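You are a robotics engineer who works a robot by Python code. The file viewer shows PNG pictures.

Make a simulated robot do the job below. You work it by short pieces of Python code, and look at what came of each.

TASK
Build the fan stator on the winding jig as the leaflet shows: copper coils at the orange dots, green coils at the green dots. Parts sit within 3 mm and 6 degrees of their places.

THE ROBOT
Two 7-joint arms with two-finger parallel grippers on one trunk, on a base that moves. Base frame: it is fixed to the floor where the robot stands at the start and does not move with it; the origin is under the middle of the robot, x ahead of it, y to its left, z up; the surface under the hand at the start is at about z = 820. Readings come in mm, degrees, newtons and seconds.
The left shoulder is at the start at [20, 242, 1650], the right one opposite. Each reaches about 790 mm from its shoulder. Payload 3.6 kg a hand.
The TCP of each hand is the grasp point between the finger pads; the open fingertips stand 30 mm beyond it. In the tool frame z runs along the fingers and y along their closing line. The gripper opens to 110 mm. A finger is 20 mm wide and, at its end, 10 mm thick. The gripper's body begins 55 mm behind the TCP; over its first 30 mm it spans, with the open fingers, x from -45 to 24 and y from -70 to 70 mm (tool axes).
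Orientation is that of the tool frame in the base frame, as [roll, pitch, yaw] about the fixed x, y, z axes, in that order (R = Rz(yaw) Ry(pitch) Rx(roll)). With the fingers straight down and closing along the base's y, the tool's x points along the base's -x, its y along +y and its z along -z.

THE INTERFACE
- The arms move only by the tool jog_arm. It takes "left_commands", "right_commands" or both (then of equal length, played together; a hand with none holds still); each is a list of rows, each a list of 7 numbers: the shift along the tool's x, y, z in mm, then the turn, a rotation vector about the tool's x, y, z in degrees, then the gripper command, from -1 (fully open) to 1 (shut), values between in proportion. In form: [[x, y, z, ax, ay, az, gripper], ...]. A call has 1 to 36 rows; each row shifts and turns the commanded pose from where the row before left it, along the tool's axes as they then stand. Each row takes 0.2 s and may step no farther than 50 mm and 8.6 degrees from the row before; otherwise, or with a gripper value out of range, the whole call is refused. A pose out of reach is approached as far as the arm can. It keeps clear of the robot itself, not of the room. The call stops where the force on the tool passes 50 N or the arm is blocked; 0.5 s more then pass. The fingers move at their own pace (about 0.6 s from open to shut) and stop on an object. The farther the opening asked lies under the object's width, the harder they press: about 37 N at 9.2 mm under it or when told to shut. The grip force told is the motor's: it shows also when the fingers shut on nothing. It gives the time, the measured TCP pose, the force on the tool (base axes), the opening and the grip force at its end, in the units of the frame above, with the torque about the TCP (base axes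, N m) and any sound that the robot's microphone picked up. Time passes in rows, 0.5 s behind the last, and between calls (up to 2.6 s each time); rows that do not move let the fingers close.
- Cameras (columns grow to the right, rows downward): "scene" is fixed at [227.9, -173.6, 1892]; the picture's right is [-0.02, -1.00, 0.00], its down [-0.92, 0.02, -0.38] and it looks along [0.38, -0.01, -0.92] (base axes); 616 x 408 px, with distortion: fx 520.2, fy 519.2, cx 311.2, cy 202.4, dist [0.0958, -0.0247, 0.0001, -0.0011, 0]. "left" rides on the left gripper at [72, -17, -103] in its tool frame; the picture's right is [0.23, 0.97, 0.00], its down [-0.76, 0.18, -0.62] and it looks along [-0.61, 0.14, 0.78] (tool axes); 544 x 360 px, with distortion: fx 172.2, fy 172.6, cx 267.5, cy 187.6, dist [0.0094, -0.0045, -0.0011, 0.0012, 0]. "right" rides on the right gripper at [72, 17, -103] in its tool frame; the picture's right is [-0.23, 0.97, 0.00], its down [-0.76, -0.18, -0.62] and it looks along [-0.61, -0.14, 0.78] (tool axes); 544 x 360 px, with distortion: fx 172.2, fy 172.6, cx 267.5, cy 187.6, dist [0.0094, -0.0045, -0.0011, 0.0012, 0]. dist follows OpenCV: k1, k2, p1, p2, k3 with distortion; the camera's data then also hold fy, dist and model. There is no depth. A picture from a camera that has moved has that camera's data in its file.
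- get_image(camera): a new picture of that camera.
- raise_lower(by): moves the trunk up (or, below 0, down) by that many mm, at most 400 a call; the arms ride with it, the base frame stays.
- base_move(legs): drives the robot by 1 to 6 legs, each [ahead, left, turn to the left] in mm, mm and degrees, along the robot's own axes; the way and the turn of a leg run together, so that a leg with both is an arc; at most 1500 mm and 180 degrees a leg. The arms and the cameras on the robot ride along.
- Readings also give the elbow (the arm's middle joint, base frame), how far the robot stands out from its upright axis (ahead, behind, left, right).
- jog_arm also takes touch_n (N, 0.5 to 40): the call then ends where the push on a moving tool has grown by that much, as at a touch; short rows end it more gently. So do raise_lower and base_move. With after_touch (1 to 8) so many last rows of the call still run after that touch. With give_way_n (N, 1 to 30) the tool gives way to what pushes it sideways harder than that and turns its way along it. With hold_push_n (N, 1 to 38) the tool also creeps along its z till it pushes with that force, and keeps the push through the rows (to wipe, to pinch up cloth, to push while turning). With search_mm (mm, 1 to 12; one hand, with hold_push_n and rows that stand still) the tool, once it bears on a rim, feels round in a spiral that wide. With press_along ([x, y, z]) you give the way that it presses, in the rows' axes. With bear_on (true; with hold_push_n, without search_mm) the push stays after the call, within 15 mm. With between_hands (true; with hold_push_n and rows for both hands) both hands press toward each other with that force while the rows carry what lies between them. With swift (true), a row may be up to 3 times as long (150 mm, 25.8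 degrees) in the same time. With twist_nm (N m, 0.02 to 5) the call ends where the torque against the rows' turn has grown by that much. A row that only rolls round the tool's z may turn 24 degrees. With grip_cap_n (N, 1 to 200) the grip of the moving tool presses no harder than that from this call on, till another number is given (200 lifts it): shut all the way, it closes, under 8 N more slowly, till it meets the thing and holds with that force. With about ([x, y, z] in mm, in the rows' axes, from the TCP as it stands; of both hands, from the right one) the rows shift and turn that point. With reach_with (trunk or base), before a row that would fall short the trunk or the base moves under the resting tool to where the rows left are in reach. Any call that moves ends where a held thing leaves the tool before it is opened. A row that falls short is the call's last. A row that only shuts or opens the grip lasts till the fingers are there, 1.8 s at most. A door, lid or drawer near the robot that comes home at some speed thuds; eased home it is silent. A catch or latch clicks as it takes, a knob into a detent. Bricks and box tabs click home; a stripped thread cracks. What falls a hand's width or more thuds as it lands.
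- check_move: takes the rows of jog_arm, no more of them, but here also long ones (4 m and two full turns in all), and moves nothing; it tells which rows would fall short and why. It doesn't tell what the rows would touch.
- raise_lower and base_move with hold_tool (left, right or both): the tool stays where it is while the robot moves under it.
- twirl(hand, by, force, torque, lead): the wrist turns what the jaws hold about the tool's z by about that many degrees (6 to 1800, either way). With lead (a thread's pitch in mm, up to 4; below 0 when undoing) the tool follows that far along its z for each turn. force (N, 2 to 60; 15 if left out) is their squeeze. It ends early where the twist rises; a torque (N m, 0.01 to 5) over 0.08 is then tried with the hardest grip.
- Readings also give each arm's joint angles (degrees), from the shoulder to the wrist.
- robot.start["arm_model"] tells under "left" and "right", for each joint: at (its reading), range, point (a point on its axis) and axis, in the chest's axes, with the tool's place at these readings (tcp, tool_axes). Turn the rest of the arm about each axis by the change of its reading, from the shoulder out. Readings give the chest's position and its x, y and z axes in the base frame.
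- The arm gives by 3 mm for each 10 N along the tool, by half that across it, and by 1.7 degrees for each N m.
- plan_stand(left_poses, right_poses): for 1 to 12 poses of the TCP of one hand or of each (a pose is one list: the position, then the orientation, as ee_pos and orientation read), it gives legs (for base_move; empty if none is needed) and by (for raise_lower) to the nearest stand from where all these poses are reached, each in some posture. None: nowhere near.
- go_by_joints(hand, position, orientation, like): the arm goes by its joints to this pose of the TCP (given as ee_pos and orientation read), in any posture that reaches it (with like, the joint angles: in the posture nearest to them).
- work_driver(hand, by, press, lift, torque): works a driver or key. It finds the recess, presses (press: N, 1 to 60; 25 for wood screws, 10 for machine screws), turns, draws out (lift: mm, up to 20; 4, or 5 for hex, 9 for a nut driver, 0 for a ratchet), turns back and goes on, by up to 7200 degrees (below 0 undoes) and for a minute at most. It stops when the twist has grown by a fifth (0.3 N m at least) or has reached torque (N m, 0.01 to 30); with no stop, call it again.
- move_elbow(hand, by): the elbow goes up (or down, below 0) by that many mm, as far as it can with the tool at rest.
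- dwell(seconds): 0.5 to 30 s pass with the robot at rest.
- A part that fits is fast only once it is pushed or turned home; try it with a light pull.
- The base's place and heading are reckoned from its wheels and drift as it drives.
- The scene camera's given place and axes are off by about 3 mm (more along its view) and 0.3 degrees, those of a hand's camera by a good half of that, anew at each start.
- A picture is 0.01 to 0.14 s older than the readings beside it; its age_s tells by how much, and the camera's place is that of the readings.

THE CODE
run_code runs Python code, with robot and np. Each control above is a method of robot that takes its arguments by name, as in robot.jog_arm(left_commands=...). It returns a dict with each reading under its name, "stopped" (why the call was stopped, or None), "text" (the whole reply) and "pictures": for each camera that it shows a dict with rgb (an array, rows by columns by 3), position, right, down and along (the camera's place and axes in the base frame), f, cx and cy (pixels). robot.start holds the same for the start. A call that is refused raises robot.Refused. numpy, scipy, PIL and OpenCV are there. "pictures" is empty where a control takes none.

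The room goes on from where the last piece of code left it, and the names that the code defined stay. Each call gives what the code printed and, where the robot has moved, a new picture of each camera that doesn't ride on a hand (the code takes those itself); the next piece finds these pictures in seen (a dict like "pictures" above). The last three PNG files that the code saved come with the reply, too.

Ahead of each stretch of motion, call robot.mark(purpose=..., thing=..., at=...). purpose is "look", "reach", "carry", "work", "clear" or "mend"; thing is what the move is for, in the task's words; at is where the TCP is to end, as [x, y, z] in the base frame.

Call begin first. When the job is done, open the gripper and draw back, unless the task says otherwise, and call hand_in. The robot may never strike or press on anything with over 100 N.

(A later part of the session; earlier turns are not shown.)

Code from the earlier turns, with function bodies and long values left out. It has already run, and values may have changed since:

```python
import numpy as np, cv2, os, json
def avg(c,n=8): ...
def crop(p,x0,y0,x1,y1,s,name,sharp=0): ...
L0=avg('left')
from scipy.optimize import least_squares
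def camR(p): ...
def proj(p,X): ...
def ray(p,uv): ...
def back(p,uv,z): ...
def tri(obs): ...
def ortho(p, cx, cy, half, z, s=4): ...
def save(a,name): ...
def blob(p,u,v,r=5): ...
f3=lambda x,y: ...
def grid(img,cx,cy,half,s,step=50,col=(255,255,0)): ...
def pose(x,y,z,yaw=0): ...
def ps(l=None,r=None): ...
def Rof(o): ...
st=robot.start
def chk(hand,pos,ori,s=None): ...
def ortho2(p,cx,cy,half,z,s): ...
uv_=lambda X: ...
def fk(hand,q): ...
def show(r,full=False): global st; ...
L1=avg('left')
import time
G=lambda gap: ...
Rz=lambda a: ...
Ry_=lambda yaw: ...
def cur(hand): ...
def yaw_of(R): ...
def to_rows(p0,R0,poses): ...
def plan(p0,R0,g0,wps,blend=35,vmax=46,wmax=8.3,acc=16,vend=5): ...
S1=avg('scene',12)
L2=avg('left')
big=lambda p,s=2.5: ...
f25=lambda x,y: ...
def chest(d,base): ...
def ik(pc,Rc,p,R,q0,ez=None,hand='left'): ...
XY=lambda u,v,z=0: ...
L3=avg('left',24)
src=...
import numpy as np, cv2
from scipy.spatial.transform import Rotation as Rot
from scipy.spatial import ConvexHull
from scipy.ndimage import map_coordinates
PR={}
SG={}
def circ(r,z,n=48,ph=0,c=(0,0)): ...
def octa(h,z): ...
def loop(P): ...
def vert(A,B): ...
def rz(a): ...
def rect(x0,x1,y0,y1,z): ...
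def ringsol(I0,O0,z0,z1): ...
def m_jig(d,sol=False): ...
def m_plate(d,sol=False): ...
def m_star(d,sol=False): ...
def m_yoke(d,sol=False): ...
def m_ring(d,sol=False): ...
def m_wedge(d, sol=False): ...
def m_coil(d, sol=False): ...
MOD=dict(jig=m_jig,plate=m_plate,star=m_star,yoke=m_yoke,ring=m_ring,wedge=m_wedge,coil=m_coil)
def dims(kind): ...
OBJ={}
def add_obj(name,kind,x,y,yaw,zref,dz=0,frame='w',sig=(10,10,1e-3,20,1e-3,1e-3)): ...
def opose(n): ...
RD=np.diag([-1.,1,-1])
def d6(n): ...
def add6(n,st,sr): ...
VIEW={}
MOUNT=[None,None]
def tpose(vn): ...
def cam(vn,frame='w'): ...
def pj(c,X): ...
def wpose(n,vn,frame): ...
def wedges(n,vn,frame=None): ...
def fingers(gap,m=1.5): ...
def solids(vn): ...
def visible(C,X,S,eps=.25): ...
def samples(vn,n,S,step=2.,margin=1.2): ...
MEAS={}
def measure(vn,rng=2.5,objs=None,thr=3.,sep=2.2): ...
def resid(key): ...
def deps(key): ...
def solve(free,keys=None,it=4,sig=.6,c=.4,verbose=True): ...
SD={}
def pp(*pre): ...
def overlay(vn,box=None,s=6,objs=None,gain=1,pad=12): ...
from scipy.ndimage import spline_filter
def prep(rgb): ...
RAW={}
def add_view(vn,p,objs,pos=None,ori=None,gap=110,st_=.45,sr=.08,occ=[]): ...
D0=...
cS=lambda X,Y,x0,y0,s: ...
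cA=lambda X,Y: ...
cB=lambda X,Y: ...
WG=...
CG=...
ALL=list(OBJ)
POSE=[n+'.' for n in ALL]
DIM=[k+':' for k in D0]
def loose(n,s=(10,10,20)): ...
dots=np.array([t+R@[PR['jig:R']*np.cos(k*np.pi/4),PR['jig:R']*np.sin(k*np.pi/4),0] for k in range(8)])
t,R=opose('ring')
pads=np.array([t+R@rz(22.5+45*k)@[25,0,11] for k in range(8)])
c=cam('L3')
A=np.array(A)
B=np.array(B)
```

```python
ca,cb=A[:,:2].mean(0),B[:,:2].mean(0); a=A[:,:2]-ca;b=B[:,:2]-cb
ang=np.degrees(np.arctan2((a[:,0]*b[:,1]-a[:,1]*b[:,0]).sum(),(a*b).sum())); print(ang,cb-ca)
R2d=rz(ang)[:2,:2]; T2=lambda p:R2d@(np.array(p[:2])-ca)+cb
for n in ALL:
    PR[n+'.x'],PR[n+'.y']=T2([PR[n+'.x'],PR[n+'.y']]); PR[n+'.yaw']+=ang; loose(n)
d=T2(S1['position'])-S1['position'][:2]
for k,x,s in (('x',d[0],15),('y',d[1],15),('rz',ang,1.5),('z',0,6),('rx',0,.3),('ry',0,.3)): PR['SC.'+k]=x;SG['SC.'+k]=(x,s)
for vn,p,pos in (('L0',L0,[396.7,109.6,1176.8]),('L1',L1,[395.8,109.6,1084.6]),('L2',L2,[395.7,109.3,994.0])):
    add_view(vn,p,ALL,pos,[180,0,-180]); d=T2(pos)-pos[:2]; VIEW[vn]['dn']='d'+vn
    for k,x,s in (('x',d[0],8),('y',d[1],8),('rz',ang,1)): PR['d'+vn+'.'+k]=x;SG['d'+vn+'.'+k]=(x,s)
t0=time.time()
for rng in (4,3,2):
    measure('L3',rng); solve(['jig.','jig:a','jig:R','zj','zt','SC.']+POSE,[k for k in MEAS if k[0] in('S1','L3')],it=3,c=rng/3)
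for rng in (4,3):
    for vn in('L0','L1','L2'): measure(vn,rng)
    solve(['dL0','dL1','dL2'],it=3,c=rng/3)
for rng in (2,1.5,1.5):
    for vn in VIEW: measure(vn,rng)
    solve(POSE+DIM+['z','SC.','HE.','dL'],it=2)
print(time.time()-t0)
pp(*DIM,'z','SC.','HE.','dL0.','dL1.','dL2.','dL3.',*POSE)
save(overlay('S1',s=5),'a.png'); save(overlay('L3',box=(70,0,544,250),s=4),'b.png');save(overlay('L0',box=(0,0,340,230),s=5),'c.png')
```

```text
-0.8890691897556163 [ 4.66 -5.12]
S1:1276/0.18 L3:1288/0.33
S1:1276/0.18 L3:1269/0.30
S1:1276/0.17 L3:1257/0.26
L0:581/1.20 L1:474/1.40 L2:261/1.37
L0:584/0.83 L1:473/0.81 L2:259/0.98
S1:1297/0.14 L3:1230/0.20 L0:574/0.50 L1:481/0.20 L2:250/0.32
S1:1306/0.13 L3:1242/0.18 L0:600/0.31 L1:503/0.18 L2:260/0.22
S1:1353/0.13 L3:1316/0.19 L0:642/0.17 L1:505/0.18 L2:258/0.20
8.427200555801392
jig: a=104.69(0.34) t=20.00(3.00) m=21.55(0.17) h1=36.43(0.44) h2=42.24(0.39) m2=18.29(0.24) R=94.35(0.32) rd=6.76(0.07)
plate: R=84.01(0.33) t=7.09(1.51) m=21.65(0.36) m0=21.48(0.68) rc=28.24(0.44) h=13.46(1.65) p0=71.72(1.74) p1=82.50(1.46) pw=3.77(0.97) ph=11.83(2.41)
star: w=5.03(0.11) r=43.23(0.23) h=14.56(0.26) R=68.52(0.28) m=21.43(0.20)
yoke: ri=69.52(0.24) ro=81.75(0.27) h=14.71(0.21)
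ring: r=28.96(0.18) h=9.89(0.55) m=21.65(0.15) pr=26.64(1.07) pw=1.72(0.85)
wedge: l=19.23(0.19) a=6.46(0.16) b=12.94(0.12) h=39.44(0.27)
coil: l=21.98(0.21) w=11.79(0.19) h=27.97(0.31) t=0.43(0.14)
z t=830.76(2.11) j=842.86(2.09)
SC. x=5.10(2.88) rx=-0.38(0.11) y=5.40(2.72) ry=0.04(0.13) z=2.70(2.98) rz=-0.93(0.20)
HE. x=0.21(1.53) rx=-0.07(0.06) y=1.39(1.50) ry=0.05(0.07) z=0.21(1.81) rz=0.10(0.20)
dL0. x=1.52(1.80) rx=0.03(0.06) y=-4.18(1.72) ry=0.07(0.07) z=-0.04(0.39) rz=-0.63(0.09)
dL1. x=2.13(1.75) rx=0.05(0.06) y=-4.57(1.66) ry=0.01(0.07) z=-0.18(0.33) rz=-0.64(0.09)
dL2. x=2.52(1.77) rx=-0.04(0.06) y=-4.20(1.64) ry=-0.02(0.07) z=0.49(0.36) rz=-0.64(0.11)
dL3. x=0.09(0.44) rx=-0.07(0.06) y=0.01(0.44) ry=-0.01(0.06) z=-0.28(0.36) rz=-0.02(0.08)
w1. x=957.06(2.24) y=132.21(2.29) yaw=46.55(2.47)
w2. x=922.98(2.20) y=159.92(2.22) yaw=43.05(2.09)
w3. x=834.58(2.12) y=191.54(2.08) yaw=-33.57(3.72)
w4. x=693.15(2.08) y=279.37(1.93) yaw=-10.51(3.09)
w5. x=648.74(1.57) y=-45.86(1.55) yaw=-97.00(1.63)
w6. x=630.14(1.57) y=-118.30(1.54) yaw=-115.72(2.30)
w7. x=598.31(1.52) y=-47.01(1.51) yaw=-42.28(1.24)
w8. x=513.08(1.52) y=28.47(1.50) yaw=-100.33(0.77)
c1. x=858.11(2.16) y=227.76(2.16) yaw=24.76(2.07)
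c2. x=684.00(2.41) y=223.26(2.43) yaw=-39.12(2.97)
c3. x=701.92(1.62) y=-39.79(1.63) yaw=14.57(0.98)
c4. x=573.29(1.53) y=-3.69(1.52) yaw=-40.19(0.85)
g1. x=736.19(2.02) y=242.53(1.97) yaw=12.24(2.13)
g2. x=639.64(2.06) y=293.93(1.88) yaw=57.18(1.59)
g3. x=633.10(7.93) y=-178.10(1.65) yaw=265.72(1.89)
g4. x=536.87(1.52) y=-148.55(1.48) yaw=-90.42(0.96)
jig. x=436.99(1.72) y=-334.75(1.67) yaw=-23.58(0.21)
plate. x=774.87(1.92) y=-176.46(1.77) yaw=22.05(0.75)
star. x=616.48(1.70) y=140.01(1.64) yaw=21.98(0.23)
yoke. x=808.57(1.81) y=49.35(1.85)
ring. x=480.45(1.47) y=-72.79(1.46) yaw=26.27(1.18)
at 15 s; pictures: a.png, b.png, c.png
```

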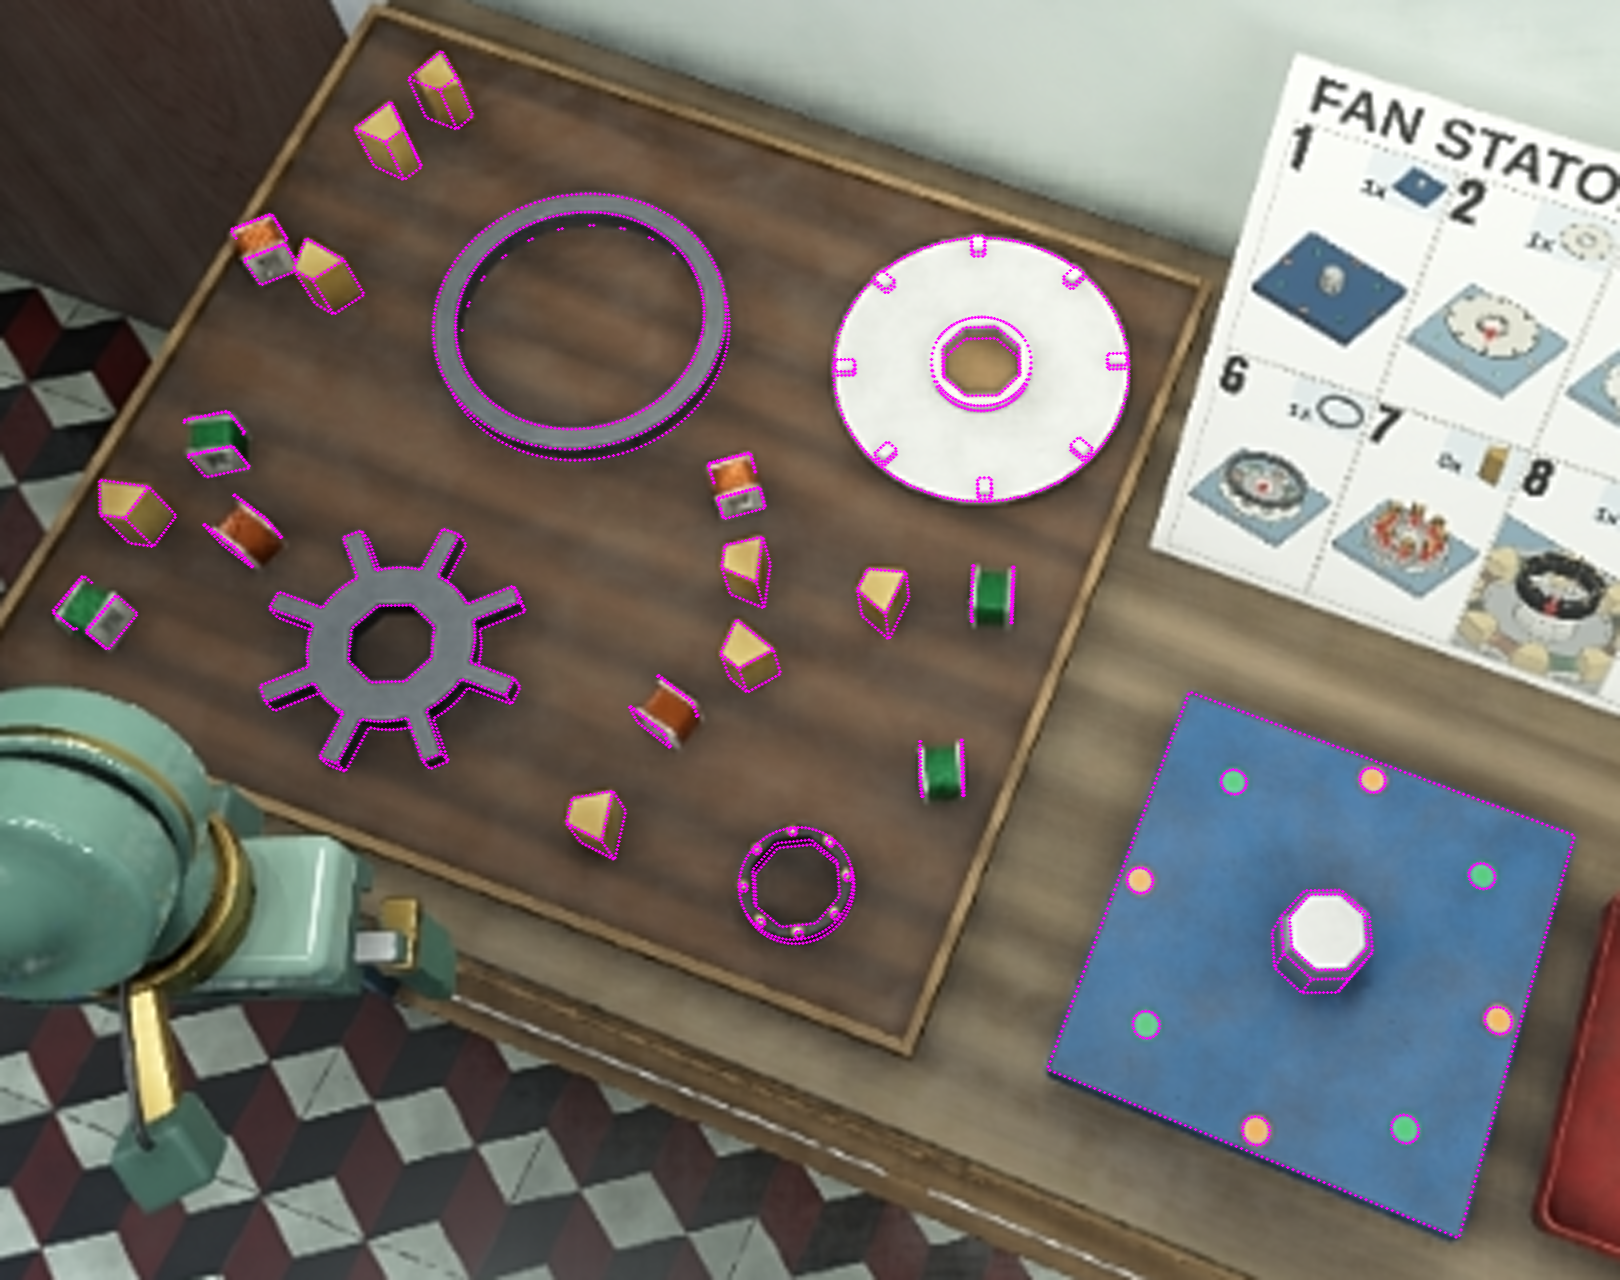

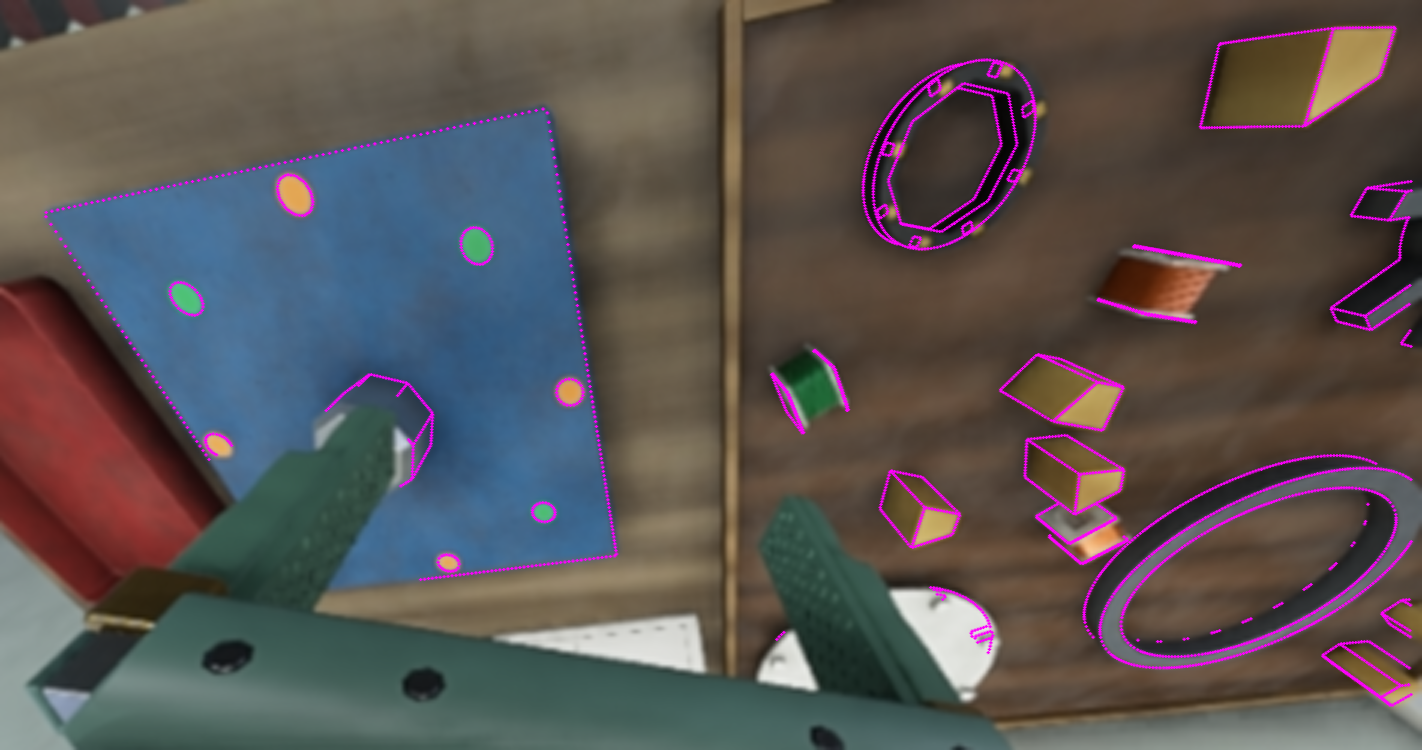

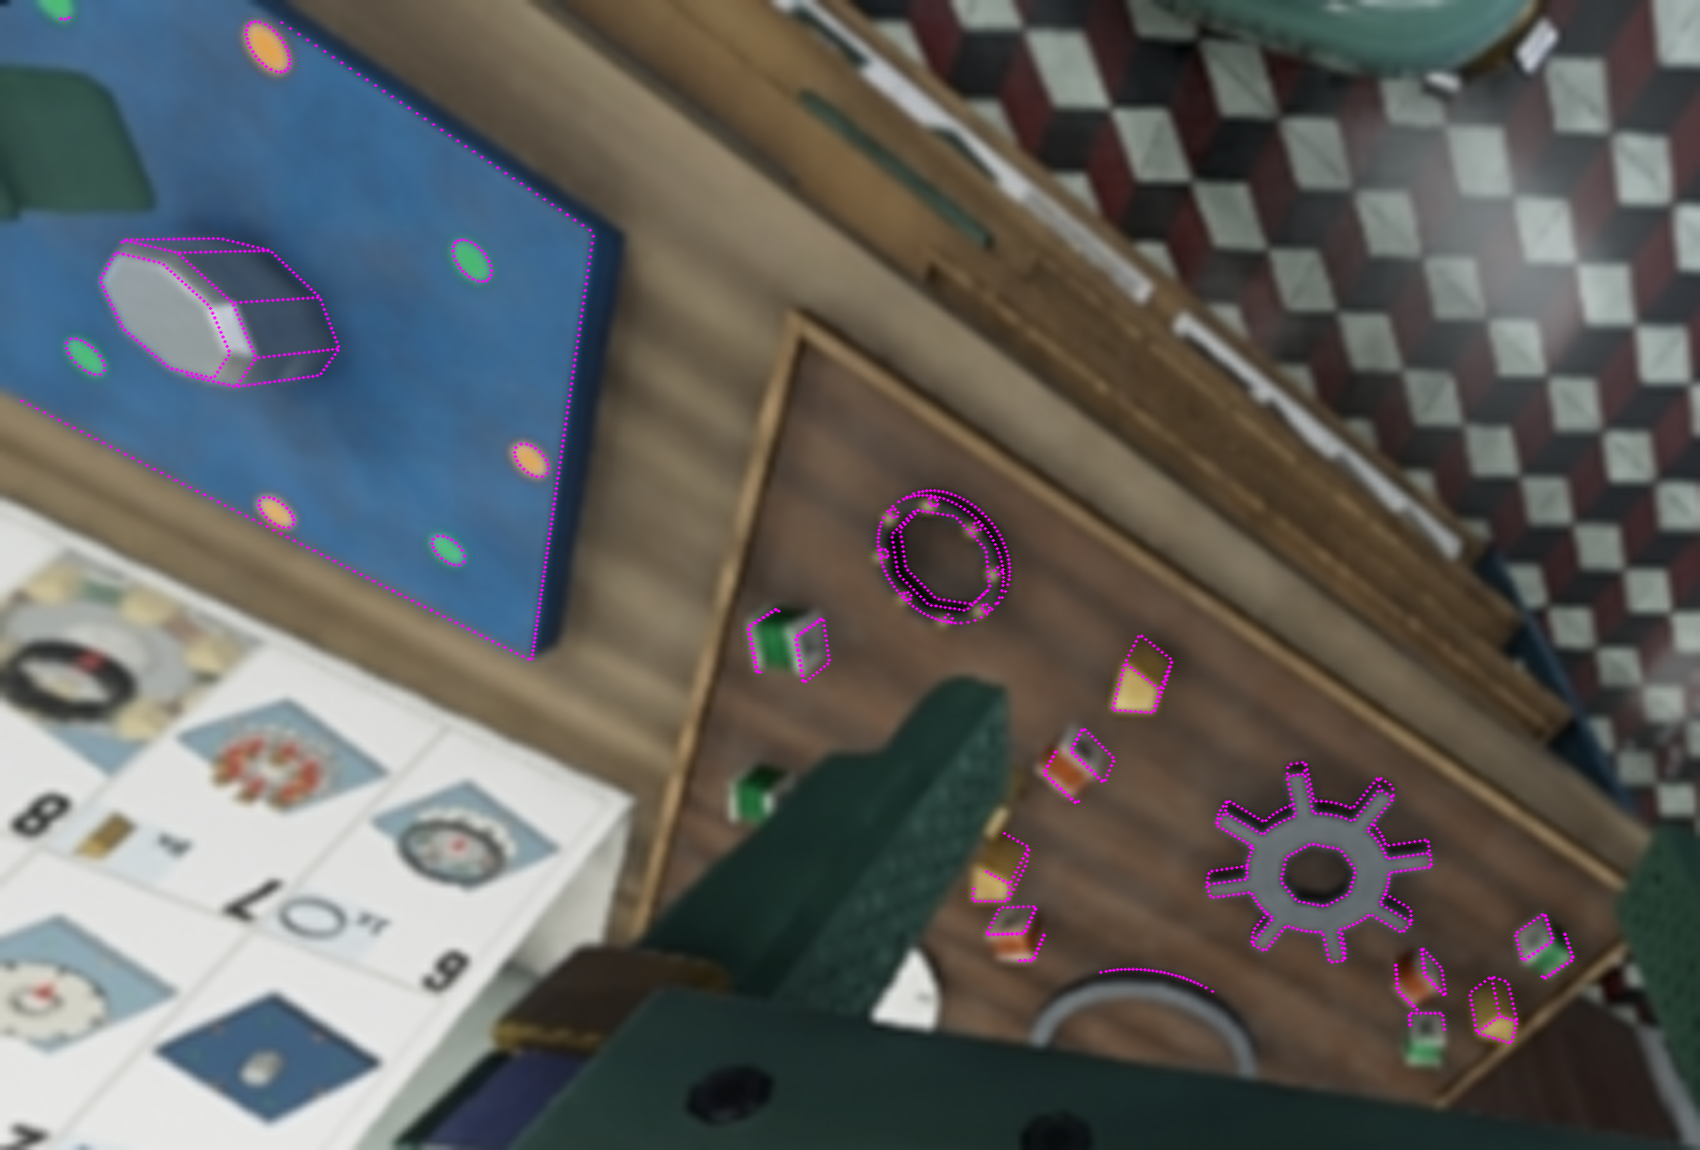

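```python
from scipy.special import ndtr
def edgefit(p,A,B,w=5):
    a=p['rgb']@np.array([.299,.587,.114]); ys,xs=np.mgrid[:a.shape[0],:a.shape[1]]
    A=np.array(A,float);B=np.array(B,float);L=np.linalg.norm(B-A);t=(B-A)/L;n=np.array([-t[1],t[0]])
    s=(xs-A[0])*t[0]+(ys-A[1])*t[1]; d=(xs-A[0])*n[0]+(ys-A[1])*n[1]; m=(s>0)&(s<L)&(abs(d)<w); s=s[m]/L;d=d[m];v=a[m]/255
    for g in (1,1.5,2.2,2.8):
        f=lambda x:(np.abs(x[0])**g+(np.abs(x[1])**g-np.abs(x[0])**g)*ndtr((d-x[2]-x[3]*s)/x[4]))**(1/g)-v
        r=least_squares(f,[v[d<-2].mean(),v[d>2].mean(),0,0,1]); print(g,r.x,np.std(r.fun)*255)
    return d-r.x[2]-r.x[3]*s,v
d1,v1=edgefit(L3,f3(800,655),f3(900,670),4)
d2,v2=edgefit(L3,f3(300,202),f3(700,118),4)
d3,v3=edgefit(S1,f3(1200,682),f3(1500,785),3)
for d,v in((d1,v1),(d3,v3)):
    print([(round(x,1),int(255*v[abs(d-x)<.25].mean())) for x in np.arange(-3.5,3.6,.5) if (abs(d-x)<.25).any()])
```

```text
1 [ 0.87  0.28 -0.16  0.23  0.66] 4.44097677699394
1.5 [ 0.87  0.28 -0.27  0.23  0.65] 4.413632987666852
2.2 [ 0.88  0.28 -0.4   0.23  0.63] 4.390760951826681
2.8 [ 0.88  0.28 -0.5   0.23  0.61] 4.381869626606014
1 [ 0.33  0.42 -4.25  9.15  4.32] 4.268528380260152
1.5 [ 0.33  0.42 -4.07  9.15  4.31] 4.268611470939204
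2.2 [ 0.33  0.42 -3.8   9.14  4.29] 4.268736588223779
2.8 [ 0.33  0.42 -3.58  9.14  4.28] 4.26885189536622
1 [ 0.9   0.45 -1.97  1.28  0.31] 8.503017240166416
1.5 [ 0.9   0.45 -2.    1.28  0.31] 8.492966205499888
2.2 [ 0.91  0.45 -2.04  1.28  0.31] 8.481287442891865
2.8 [ 0.91  0.45 -2.08  1.28  0.3 ] 8.473383224236407
[(np.float64(-3.5), 220), (np.float64(-3.0), 222), (np.float64(-2.5), 221), (np.float64(-2.0), 224), (np.float64(-1.5), 224), (np.float64(-1.0), 219), (np.float64(-0.5), 208), (np.float64(0.0), 174), (np.float64(0.5), 134), (np.float64(1.0), 99), (np.float64(1.5), 73), (np.float64(2.0), 68), (np.float64(2.5), 70), (np.float64(3.0), 72), (np.float64(3.5), 74)]
[(np.float64(-2.0), 216), (np.float64(-1.5), 227), (np.float64(-1.0), 234), (np.float64(-0.5), 227), (np.float64(0.0), 187), (np.float64(0.5), 128), (np.float64(1.0), 104), (np.float64(1.5), 105), (np.float64(2.0), 111), (np.float64(2.5), 115), (np.float64(3.0), 118), (np.float64(3.5), 121)]
at 15 s; pictures: none, as the robot has not moved
```

```python
def prep(rgb,g=2.2):
    a=(rgb.astype(np.float64)/255)**g*255; Y=a@[.299,.587,.114]
    return [spline_filter(c,3) for c in (Y,.45*(a[...,2]-Y),.55*(a[...,0]-Y))]
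src=src.replace("g=np.linalg.norm(prof[:,4:]-prof[:,:-4],axis=2); sc=s[2:-2]","g=np.linalg.norm(prof[:,4:]-prof[:,:-4],axis=2)/(2.2*((np.abs(prof[...,0]).mean(1,keepdims=True)+3)/255)**.545); sc=s[2:-2]")
import re
def redef(name):
    m=re.search(r'^def '+name+r'\(.*?(?=^\S)',src,re.S|re.M); exec(m.group(0),globals())
redef('measure')
for v in VIEW.values(): v['img']=prep(v['p']['rgb'])
# ring from its pads
pS=np.mean([blob(S1,*cB(*q),r=3) for q in [(527,1293),(599,1310),(636,1378),(611,1453),(538,1491),(464,1470),(430,1400),(457,1326)]],0)
pads3=[blob(L3,*f3(*q),r=4) for q in [(1216,70),(1249,109),(1234,176),(1187,229),(1134,242),(1102,212),(1108,149),(1156,88)]]
for z in (838,842,846,850):
    B=back(cam('L3'),pads3,z); print(z,B.mean(0),np.linalg.norm(B-B.mean(0),axis=1).mean(),back(cam('S1'),pS,z))
PR['ring:h']=14;PR['ring:pr']=25.5; SG['ring:h']=(14,3)
PR['coil:t']=1.8; SG['coil:t']=(1.8,1e-3)
COILS=[n for n in ALL if OBJ[n]['kind']=='coil']
def refit(free,views=None,rngs=(2,1.5,1.5),skip=COILS):
    for rng in rngs:
        for vn in (views or VIEW):
            measure(vn,rng,[n for n in VIEW[vn]['objs'] if n not in skip])
            for n in skip: MEAS.pop((vn,n),None)
        solve(free,it=2,verbose=(rng==rngs[-1]),c=max(.4,rng/4))
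refit(POSE+DIM+['z','SC.','HE.','dL'],rngs=(3,2,1.6,1.5))
pp(*DIM,'z','SC.','HE.','dL3.','jig.','plate.','ring.')
save(overlay('L3',box=(300,0,544,250),s=6),'a.png')
c=cam('L3','t'); a=np.ascontiguousarray(np.clip(255*(np.clip(cv2.resize(L3['rgb'][120:270,110:420],None,fx=5,fy=5,interpolation=cv2.INTER_CUBIC),0,255)/255)**.7,0,255).astype(np.uint8))
for s in(-1,1):
    Q=np.array([[-10,55*s,50],[-10,55*s,-30],[10,55*s,-30],[10,55*s,50]],float); u=(pj(c,Q)-[110,120]+.5)*5-.5; cv2.polylines(a,[u.round().astype(np.int32)],False,(255,0,255),1)
    Q=np.array([[-10,55*s,-30],[-10,65*s,-30],[-10,65*s,0]],float); u=(pj(c,Q)-[110,120]+.5)*5-.5; cv2.polylines(a,[u.round().astype(np.int32)],False,(255,255,0),1)
save(a,'b.png')
```

```text
838 [483.77 -67.96 838.  ] 27.047957382444373 [[482.71 -71.72 838.  ]]
842 [482.51 -69.83 842.  ] 26.630098139372436 [[481.76 -72.08 842.  ]]
846 [481.25 -71.69 846.  ] 26.212238896300505 [[480.82 -72.45 846.  ]]
850 [479.99 -73.56 850.  ] 25.794379653228567 [[479.87 -72.81 850.  ]]
S1:1129/0.11 L3:1194/0.14 L0:524/0.14 L1:408/0.14 L2:216/0.17
jig: a=104.29(0.35) t=20.00(3.00) m=21.47(0.18) h1=36.51(0.42) h2=41.78(0.37) m2=18.25(0.22) R=94.15(0.33) rd=6.43(0.07)
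plate: R=83.51(0.33) t=9.81(1.31) m=20.98(0.58) m0=21.30(3.00) rc=26.25(0.36) h=11.09(1.58) p0=71.91(0.61) p1=83.62(0.58) pw=3.14(0.41) ph=10.96(1.35)
star: w=4.65(0.11) r=42.73(0.23) h=16.13(0.30) R=68.45(0.31) m=22.02(0.20)
yoke: ri=69.89(0.25) ro=81.46(0.28) h=15.67(0.23)
ring: r=28.76(0.14) h=18.57(0.28) m=22.11(0.14) pr=25.96(0.51) pw=1.68(0.21)
wedge: l=18.71(0.20) a=6.19(0.17) b=12.73(0.12) h=40.92(0.30)
coil: l=22.00(3.00) w=11.00(3.00) h=28.00(3.00)
z t=829.49(2.13) j=843.69(2.11)
SC. x=3.84(2.96) rx=-0.36(0.12) y=4.87(2.87) ry=-0.04(0.14) z=1.47(3.04) rz=-0.93(0.21)
HE. x=0.21(1.61) rx=-0.04(0.06) y=1.56(1.59) ry=0.07(0.07) z=0.05(1.81) rz=0.10(0.21)
dL3. x=0.10(0.45) rx=-0.11(0.06) y=0.02(0.45) ry=-0.01(0.06) z=-0.15(0.36) rz=-0.02(0.08)
jig. x=436.86(1.79) y=-334.48(1.76) yaw=-23.55(0.22)
plate. x=774.17(2.03) y=-176.30(1.97) yaw=23.09(0.36)
ring. x=480.17(1.60) y=-72.90(1.60) yaw=26.07(0.49)
at 15 s; pictures: a.png, b.png
```

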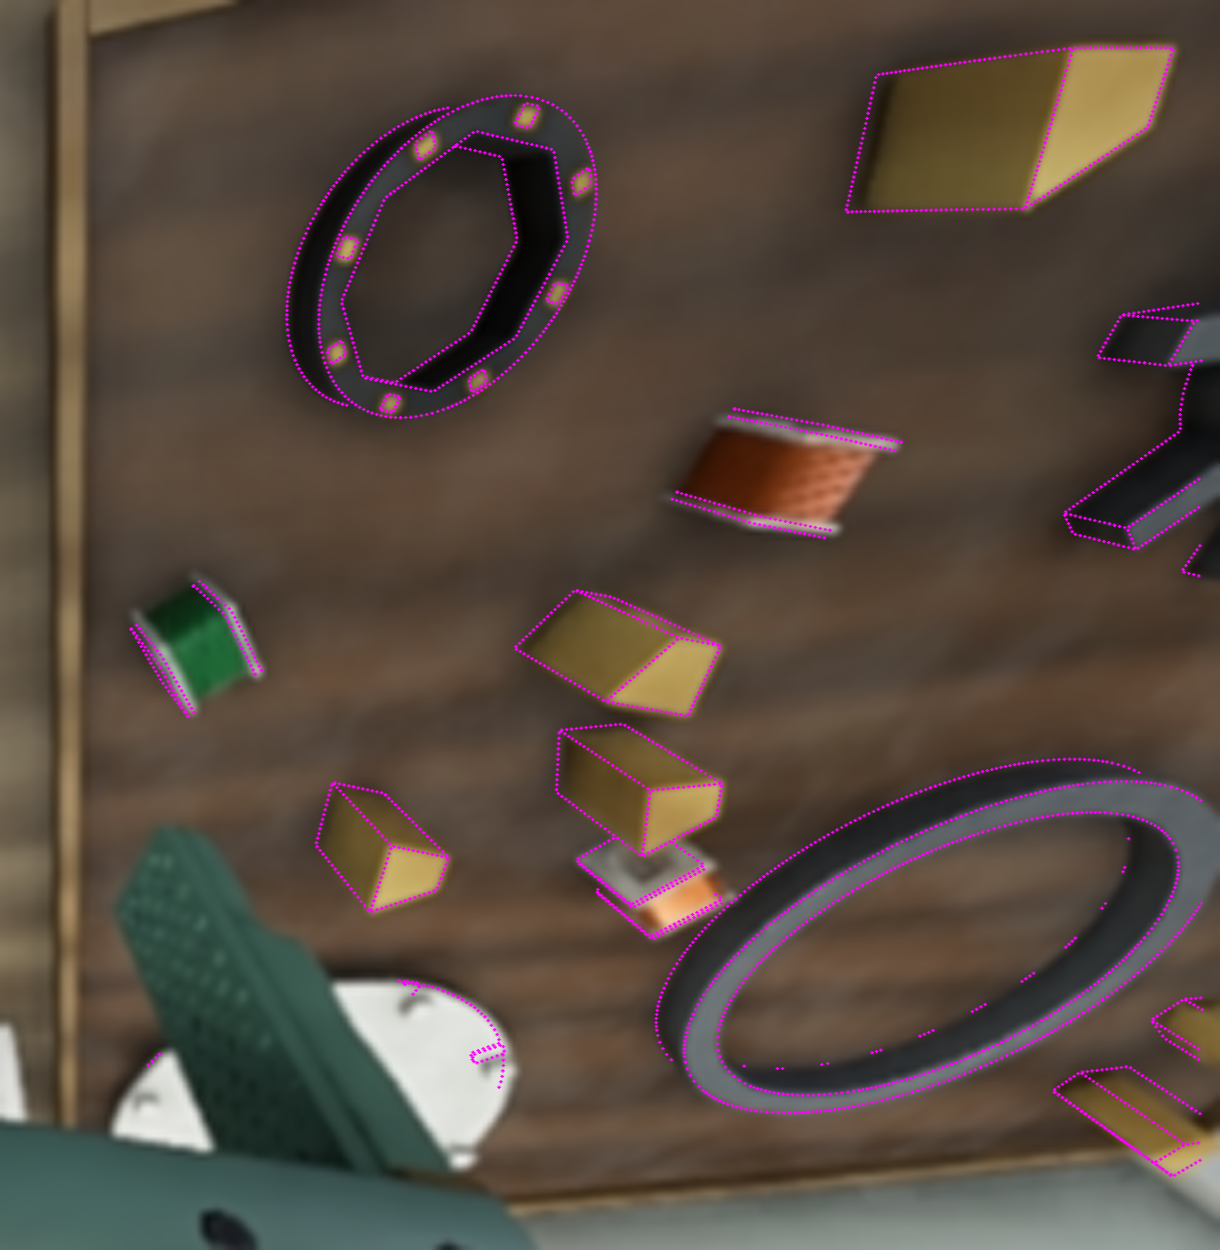

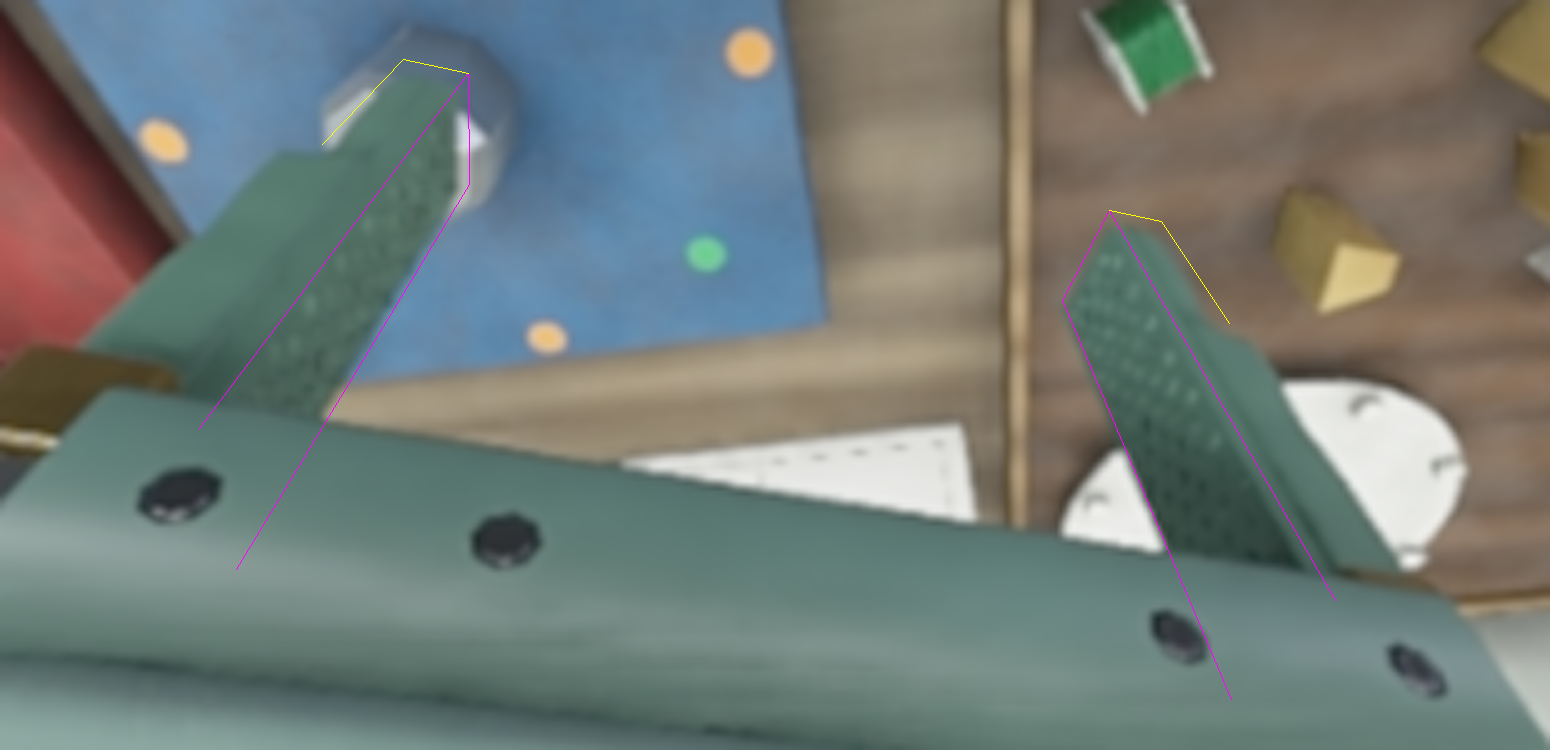

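```python
LOG=[]
CMD=dict(p=VIEW['L3']['tp'].copy(),R=VIEW['L3']['tR'].copy(),g=-1.)
def go(wps,check=True,run=True,blend=35,vmax=46,acc=16,vend=6,extra=[],**kw):
    pl=plan(CMD['p'],CMD['R'],CMD['g'],wps,blend=blend,vmax=vmax,acc=acc,vend=vend)
    rows=to_rows(CMD['p'],CMD['R'],pl)+extra
    assert len(rows)<=36,len(rows)
    if check:
        c=robot.check_move(left_commands=rows)['text']
        if 'every row is in reach' not in c or not run:
            print(len(rows),'rows:',c); return None
    r=robot.jog_arm(left_commands=rows,**kw); after(r,pl[-1]); return r
def after(r,last):
    global st
    st=r; p,R=cur('left'); odd=[l for l in r['text'].split('\n') if not re.match(r'(time|left_|right_|trunk travel|robot x|stands out|chest )',l)]
    if r['stopped'] or 'out of reach' in r['text']: CMD.update(p=p,R=R,g=last[2])
    else: CMD.update(p=last[0].copy(),R=last[1],g=last[2])
    LOG.append((r['time'],last[0],p))
    print('t',r['time'],'pos',p,'yaw %.2f'%yaw_of(R),'tilt',R[:2,2]*57.3,'err',p-last[0],'F',r['left_wrist_force'],'T',r['left_wrist_torque'],'gap',r['left_finger_gap'],r['left_grasp_force'],'\n   q',r['left_joint angles'],'elb',r['left_elbow'],'chest',r['chest position'],r['stopped'] or '',*odd)
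NV=[3]
def snap(objs,n=10,occ=[]):
    NV[0]+=1; vn='L%d'%NV[0]; p=avg('left',n); add_view(vn,p,objs,st['left_ee_pos'],st['left_orientation'],gap=st['left_finger_gap'],occ=occ)
    VIEW[vn]['cmd']=(CMD['p'].copy(),CMD['R'].copy()); print(vn,'tp-cmd',VIEW[vn]['tp']-CMD['p'],'raw',*RAW[vn]); return vn
robot.mark(purpose='reach',thing='white plate (step 2)',at=[774,-176,868])
r=go([([774,-176,925],Ry_(-35),G(84))],run=False)
r=go([([700,-187,965],Ry_(-37),G(90)),([774,-176,920],Ry_(-35),G(84))],blend=60)
if r:
    vn=snap(ALL); save(big(VIEW[vn]['p'],3),'a.png'); save(overlay(vn,objs=['plate']),'b.png')
```

```text
10 rows: every row is in reach
t 17.8 pos [ 774.7 -175.1  920.4] yaw -35.00 tilt [-0.06 -0.08] err [0.7 0.9 0.4] F [0.1, 0.2, 0.1] T [-0.01, 0.04, -0.01] gap 84.1 0.0 
   q [90.8, 42.5, -104.3, 62.4, 119.8, -85.6, 54.8] elb [630.9, 62.0, 1195.7] chest [135.5, -51.9, 1230.2]  left joints allow a turn about the tool's z of: [230.0, -130.0]
L4 tp-cmd [ 0.72  1.47 -0.01] raw [  72.5   -17.98 -102.47] [-32.6  -25.71  73.79]
at 18 s; pictures: scene, a.png, b.png
```

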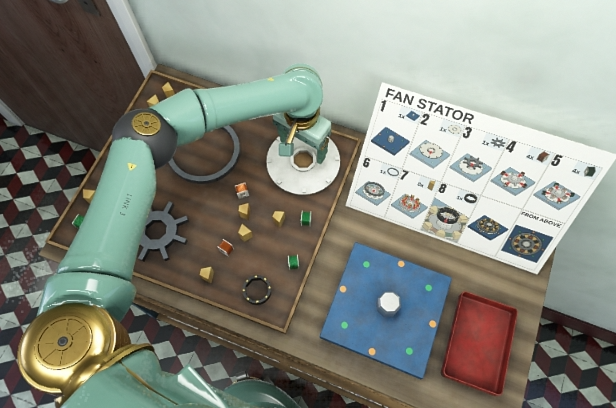

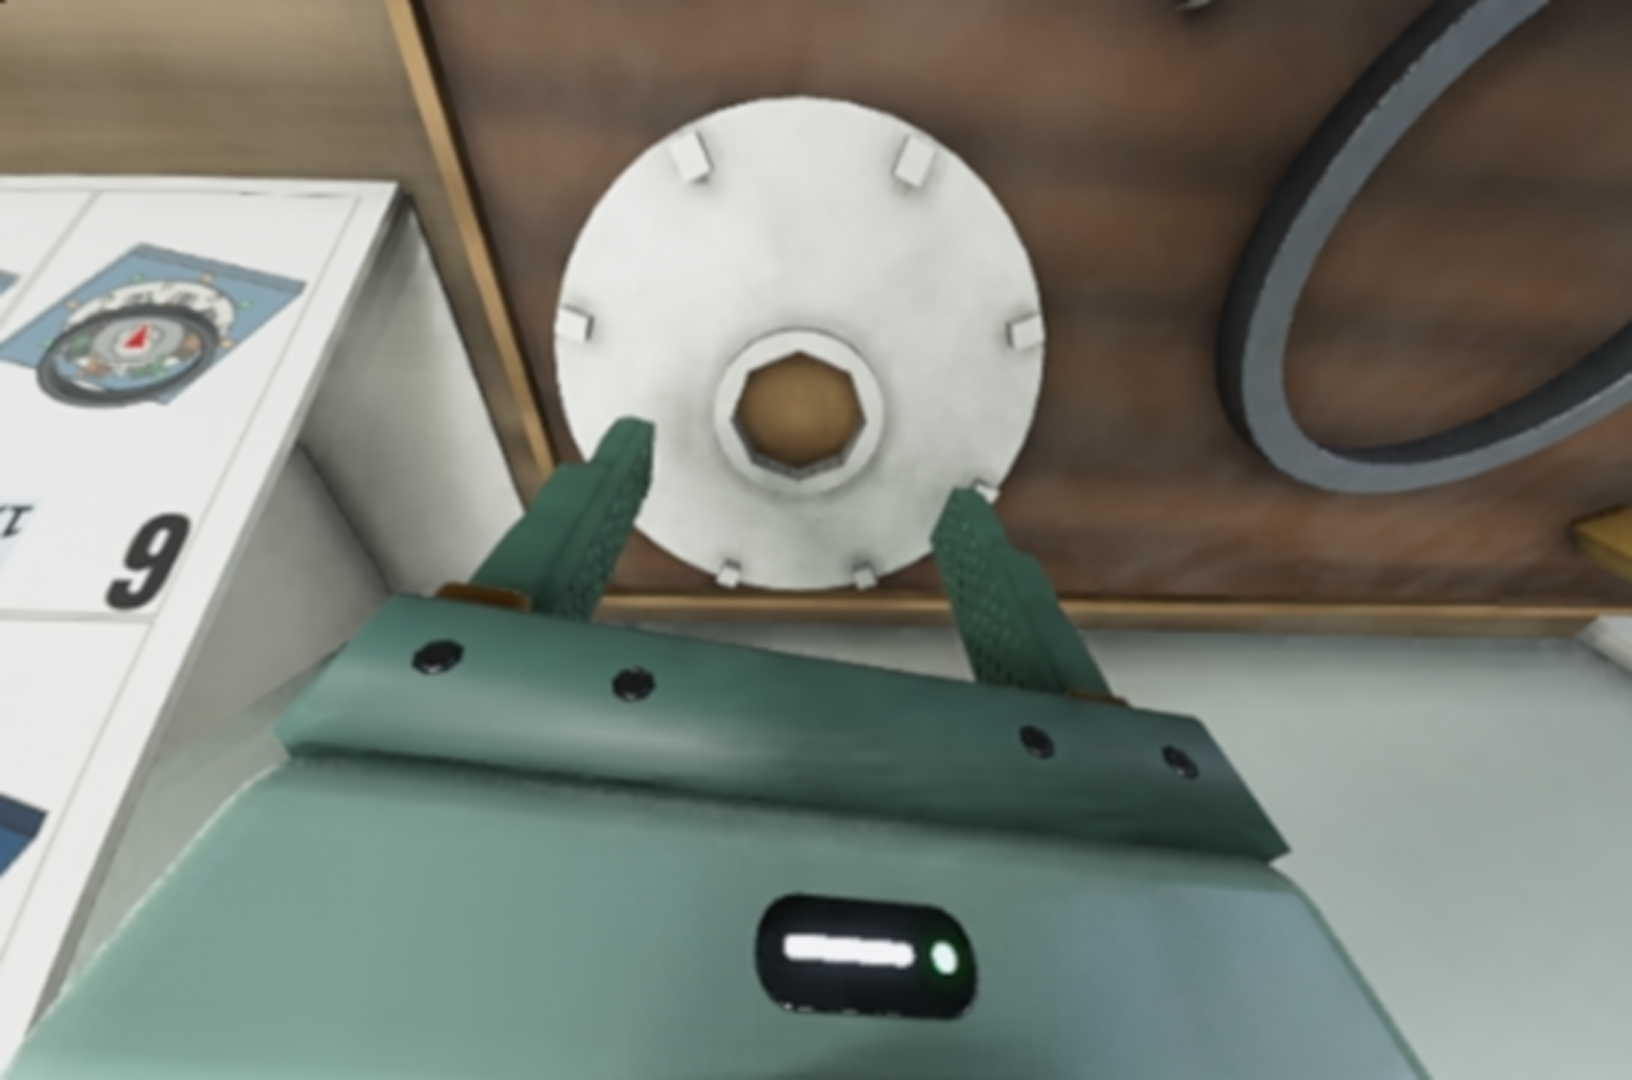

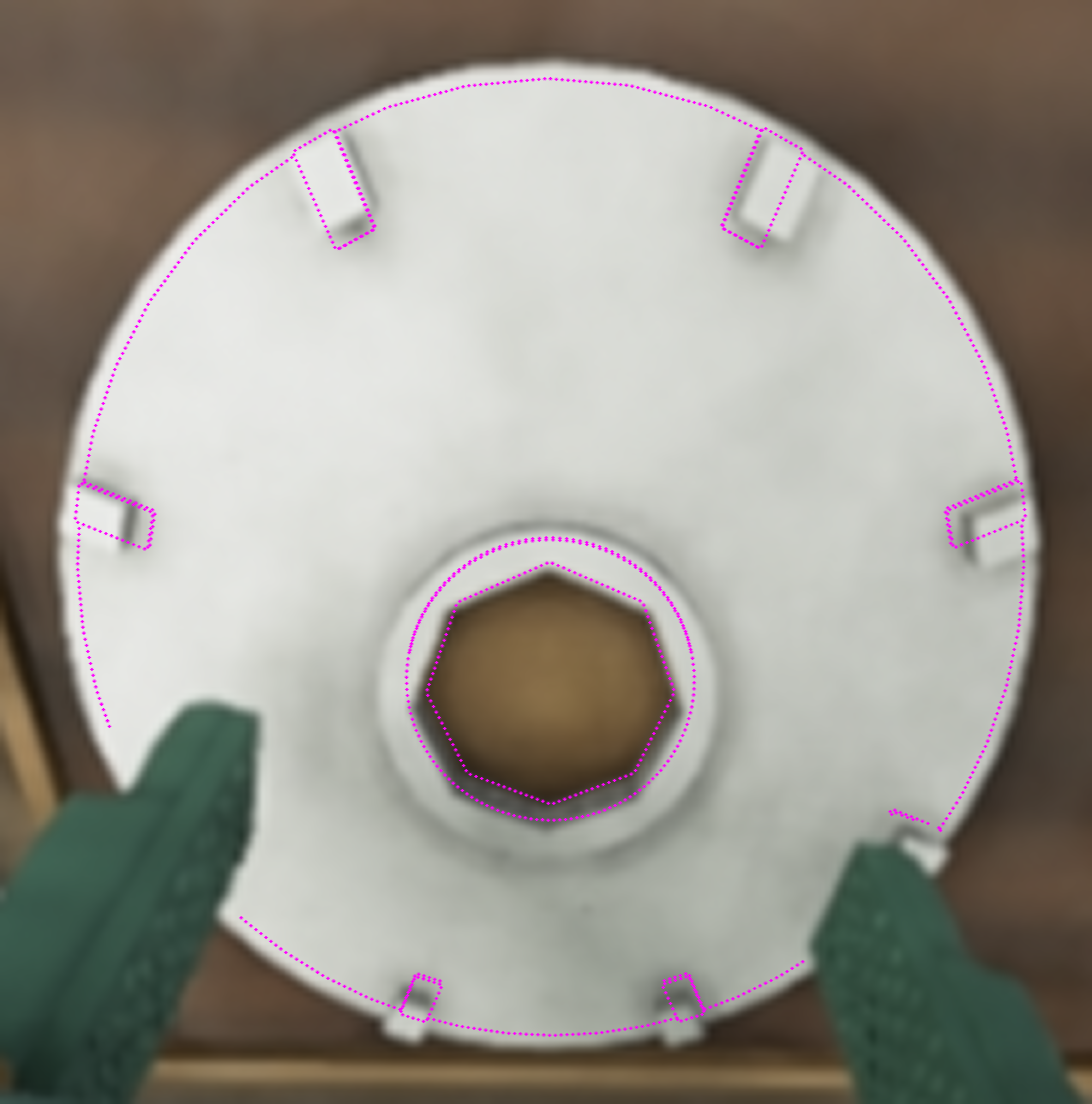

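```python
def setp(k,v,s=None):
    PR[k]=float(v); SG[k]=(float(v),SG[k][1] if s is None else s)
setp('plate.z',12,6); setp('plate:t',4,2); setp('plate:h',11,2); setp('plate:ph',11,2); setp('plate:rc',28.5); setp('plate:m',22); setp('plate:m0',22);setp('plate:pw',4);setp('plate:p1',82);setp('plate:R',83)
PR['plate.x']-=2
for rng in (4,3,2,1.5):
    for vn in ('S1','L3','L4'): measure(vn,rng,['plate'])
    solve(['plate.']+(['plate:'] if rng<4 else []),it=2,c=rng/3)
refit(POSE+DIM+['z','SC.','HE.','dL'],rngs=(2,1.6,1.5))
pp('plate:','plate.','yoke:','z','HE.','dL4.','jig.')
save(overlay('L4',objs=['plate']),'a.png'); crop(VIEW['L4']['p'],225,100,310,175,16,'b.png'); save(overlay('S1',objs=['plate'],s=12),'c.png')
```

```text
S1:147/0.53 L3:25/0.35 L4:458/0.15
S1:149/0.44 L3:22/0.10 L4:454/0.11
S1:158/0.44 L3:16/0.07 L4:430/0.09
S1:159/0.44 L3:17/0.08 L4:449/0.09
S1:1089/0.11 L3:1209/0.13 L0:538/0.14 L1:416/0.14 L2:223/0.15 L4:858/0.11
plate: R=83.30(0.22) t=4.30(1.15) m=22.10(0.10) m0=22.00(3.00) rc=28.89(0.13) h=11.32(1.15) p0=72.67(0.22) p1=82.49(0.26) pw=3.74(0.10) ph=10.41(1.16)
plate. x=772.06(1.66) y=-175.94(1.65) z=12.27(1.25) yaw=22.14(0.15)
yoke: ri=70.14(0.16) ro=81.93(0.18) h=15.66(0.16)
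z t=828.11(1.94) j=842.56(1.95)
HE. x=0.84(1.56) rx=-0.01(0.06) y=1.65(1.56) ry=0.03(0.06) z=0.20(1.80) rz=0.07(0.13)
dL4. x=-0.33(0.41) rx=-0.04(0.06) y=-0.07(0.42) ry=0.02(0.07) z=-0.19(0.35) rz=0.05(0.06)
jig. x=437.00(1.75) y=-334.66(1.73) yaw=-23.57(0.12)
at 18 s; pictures: a.png, b.png, c.png
```

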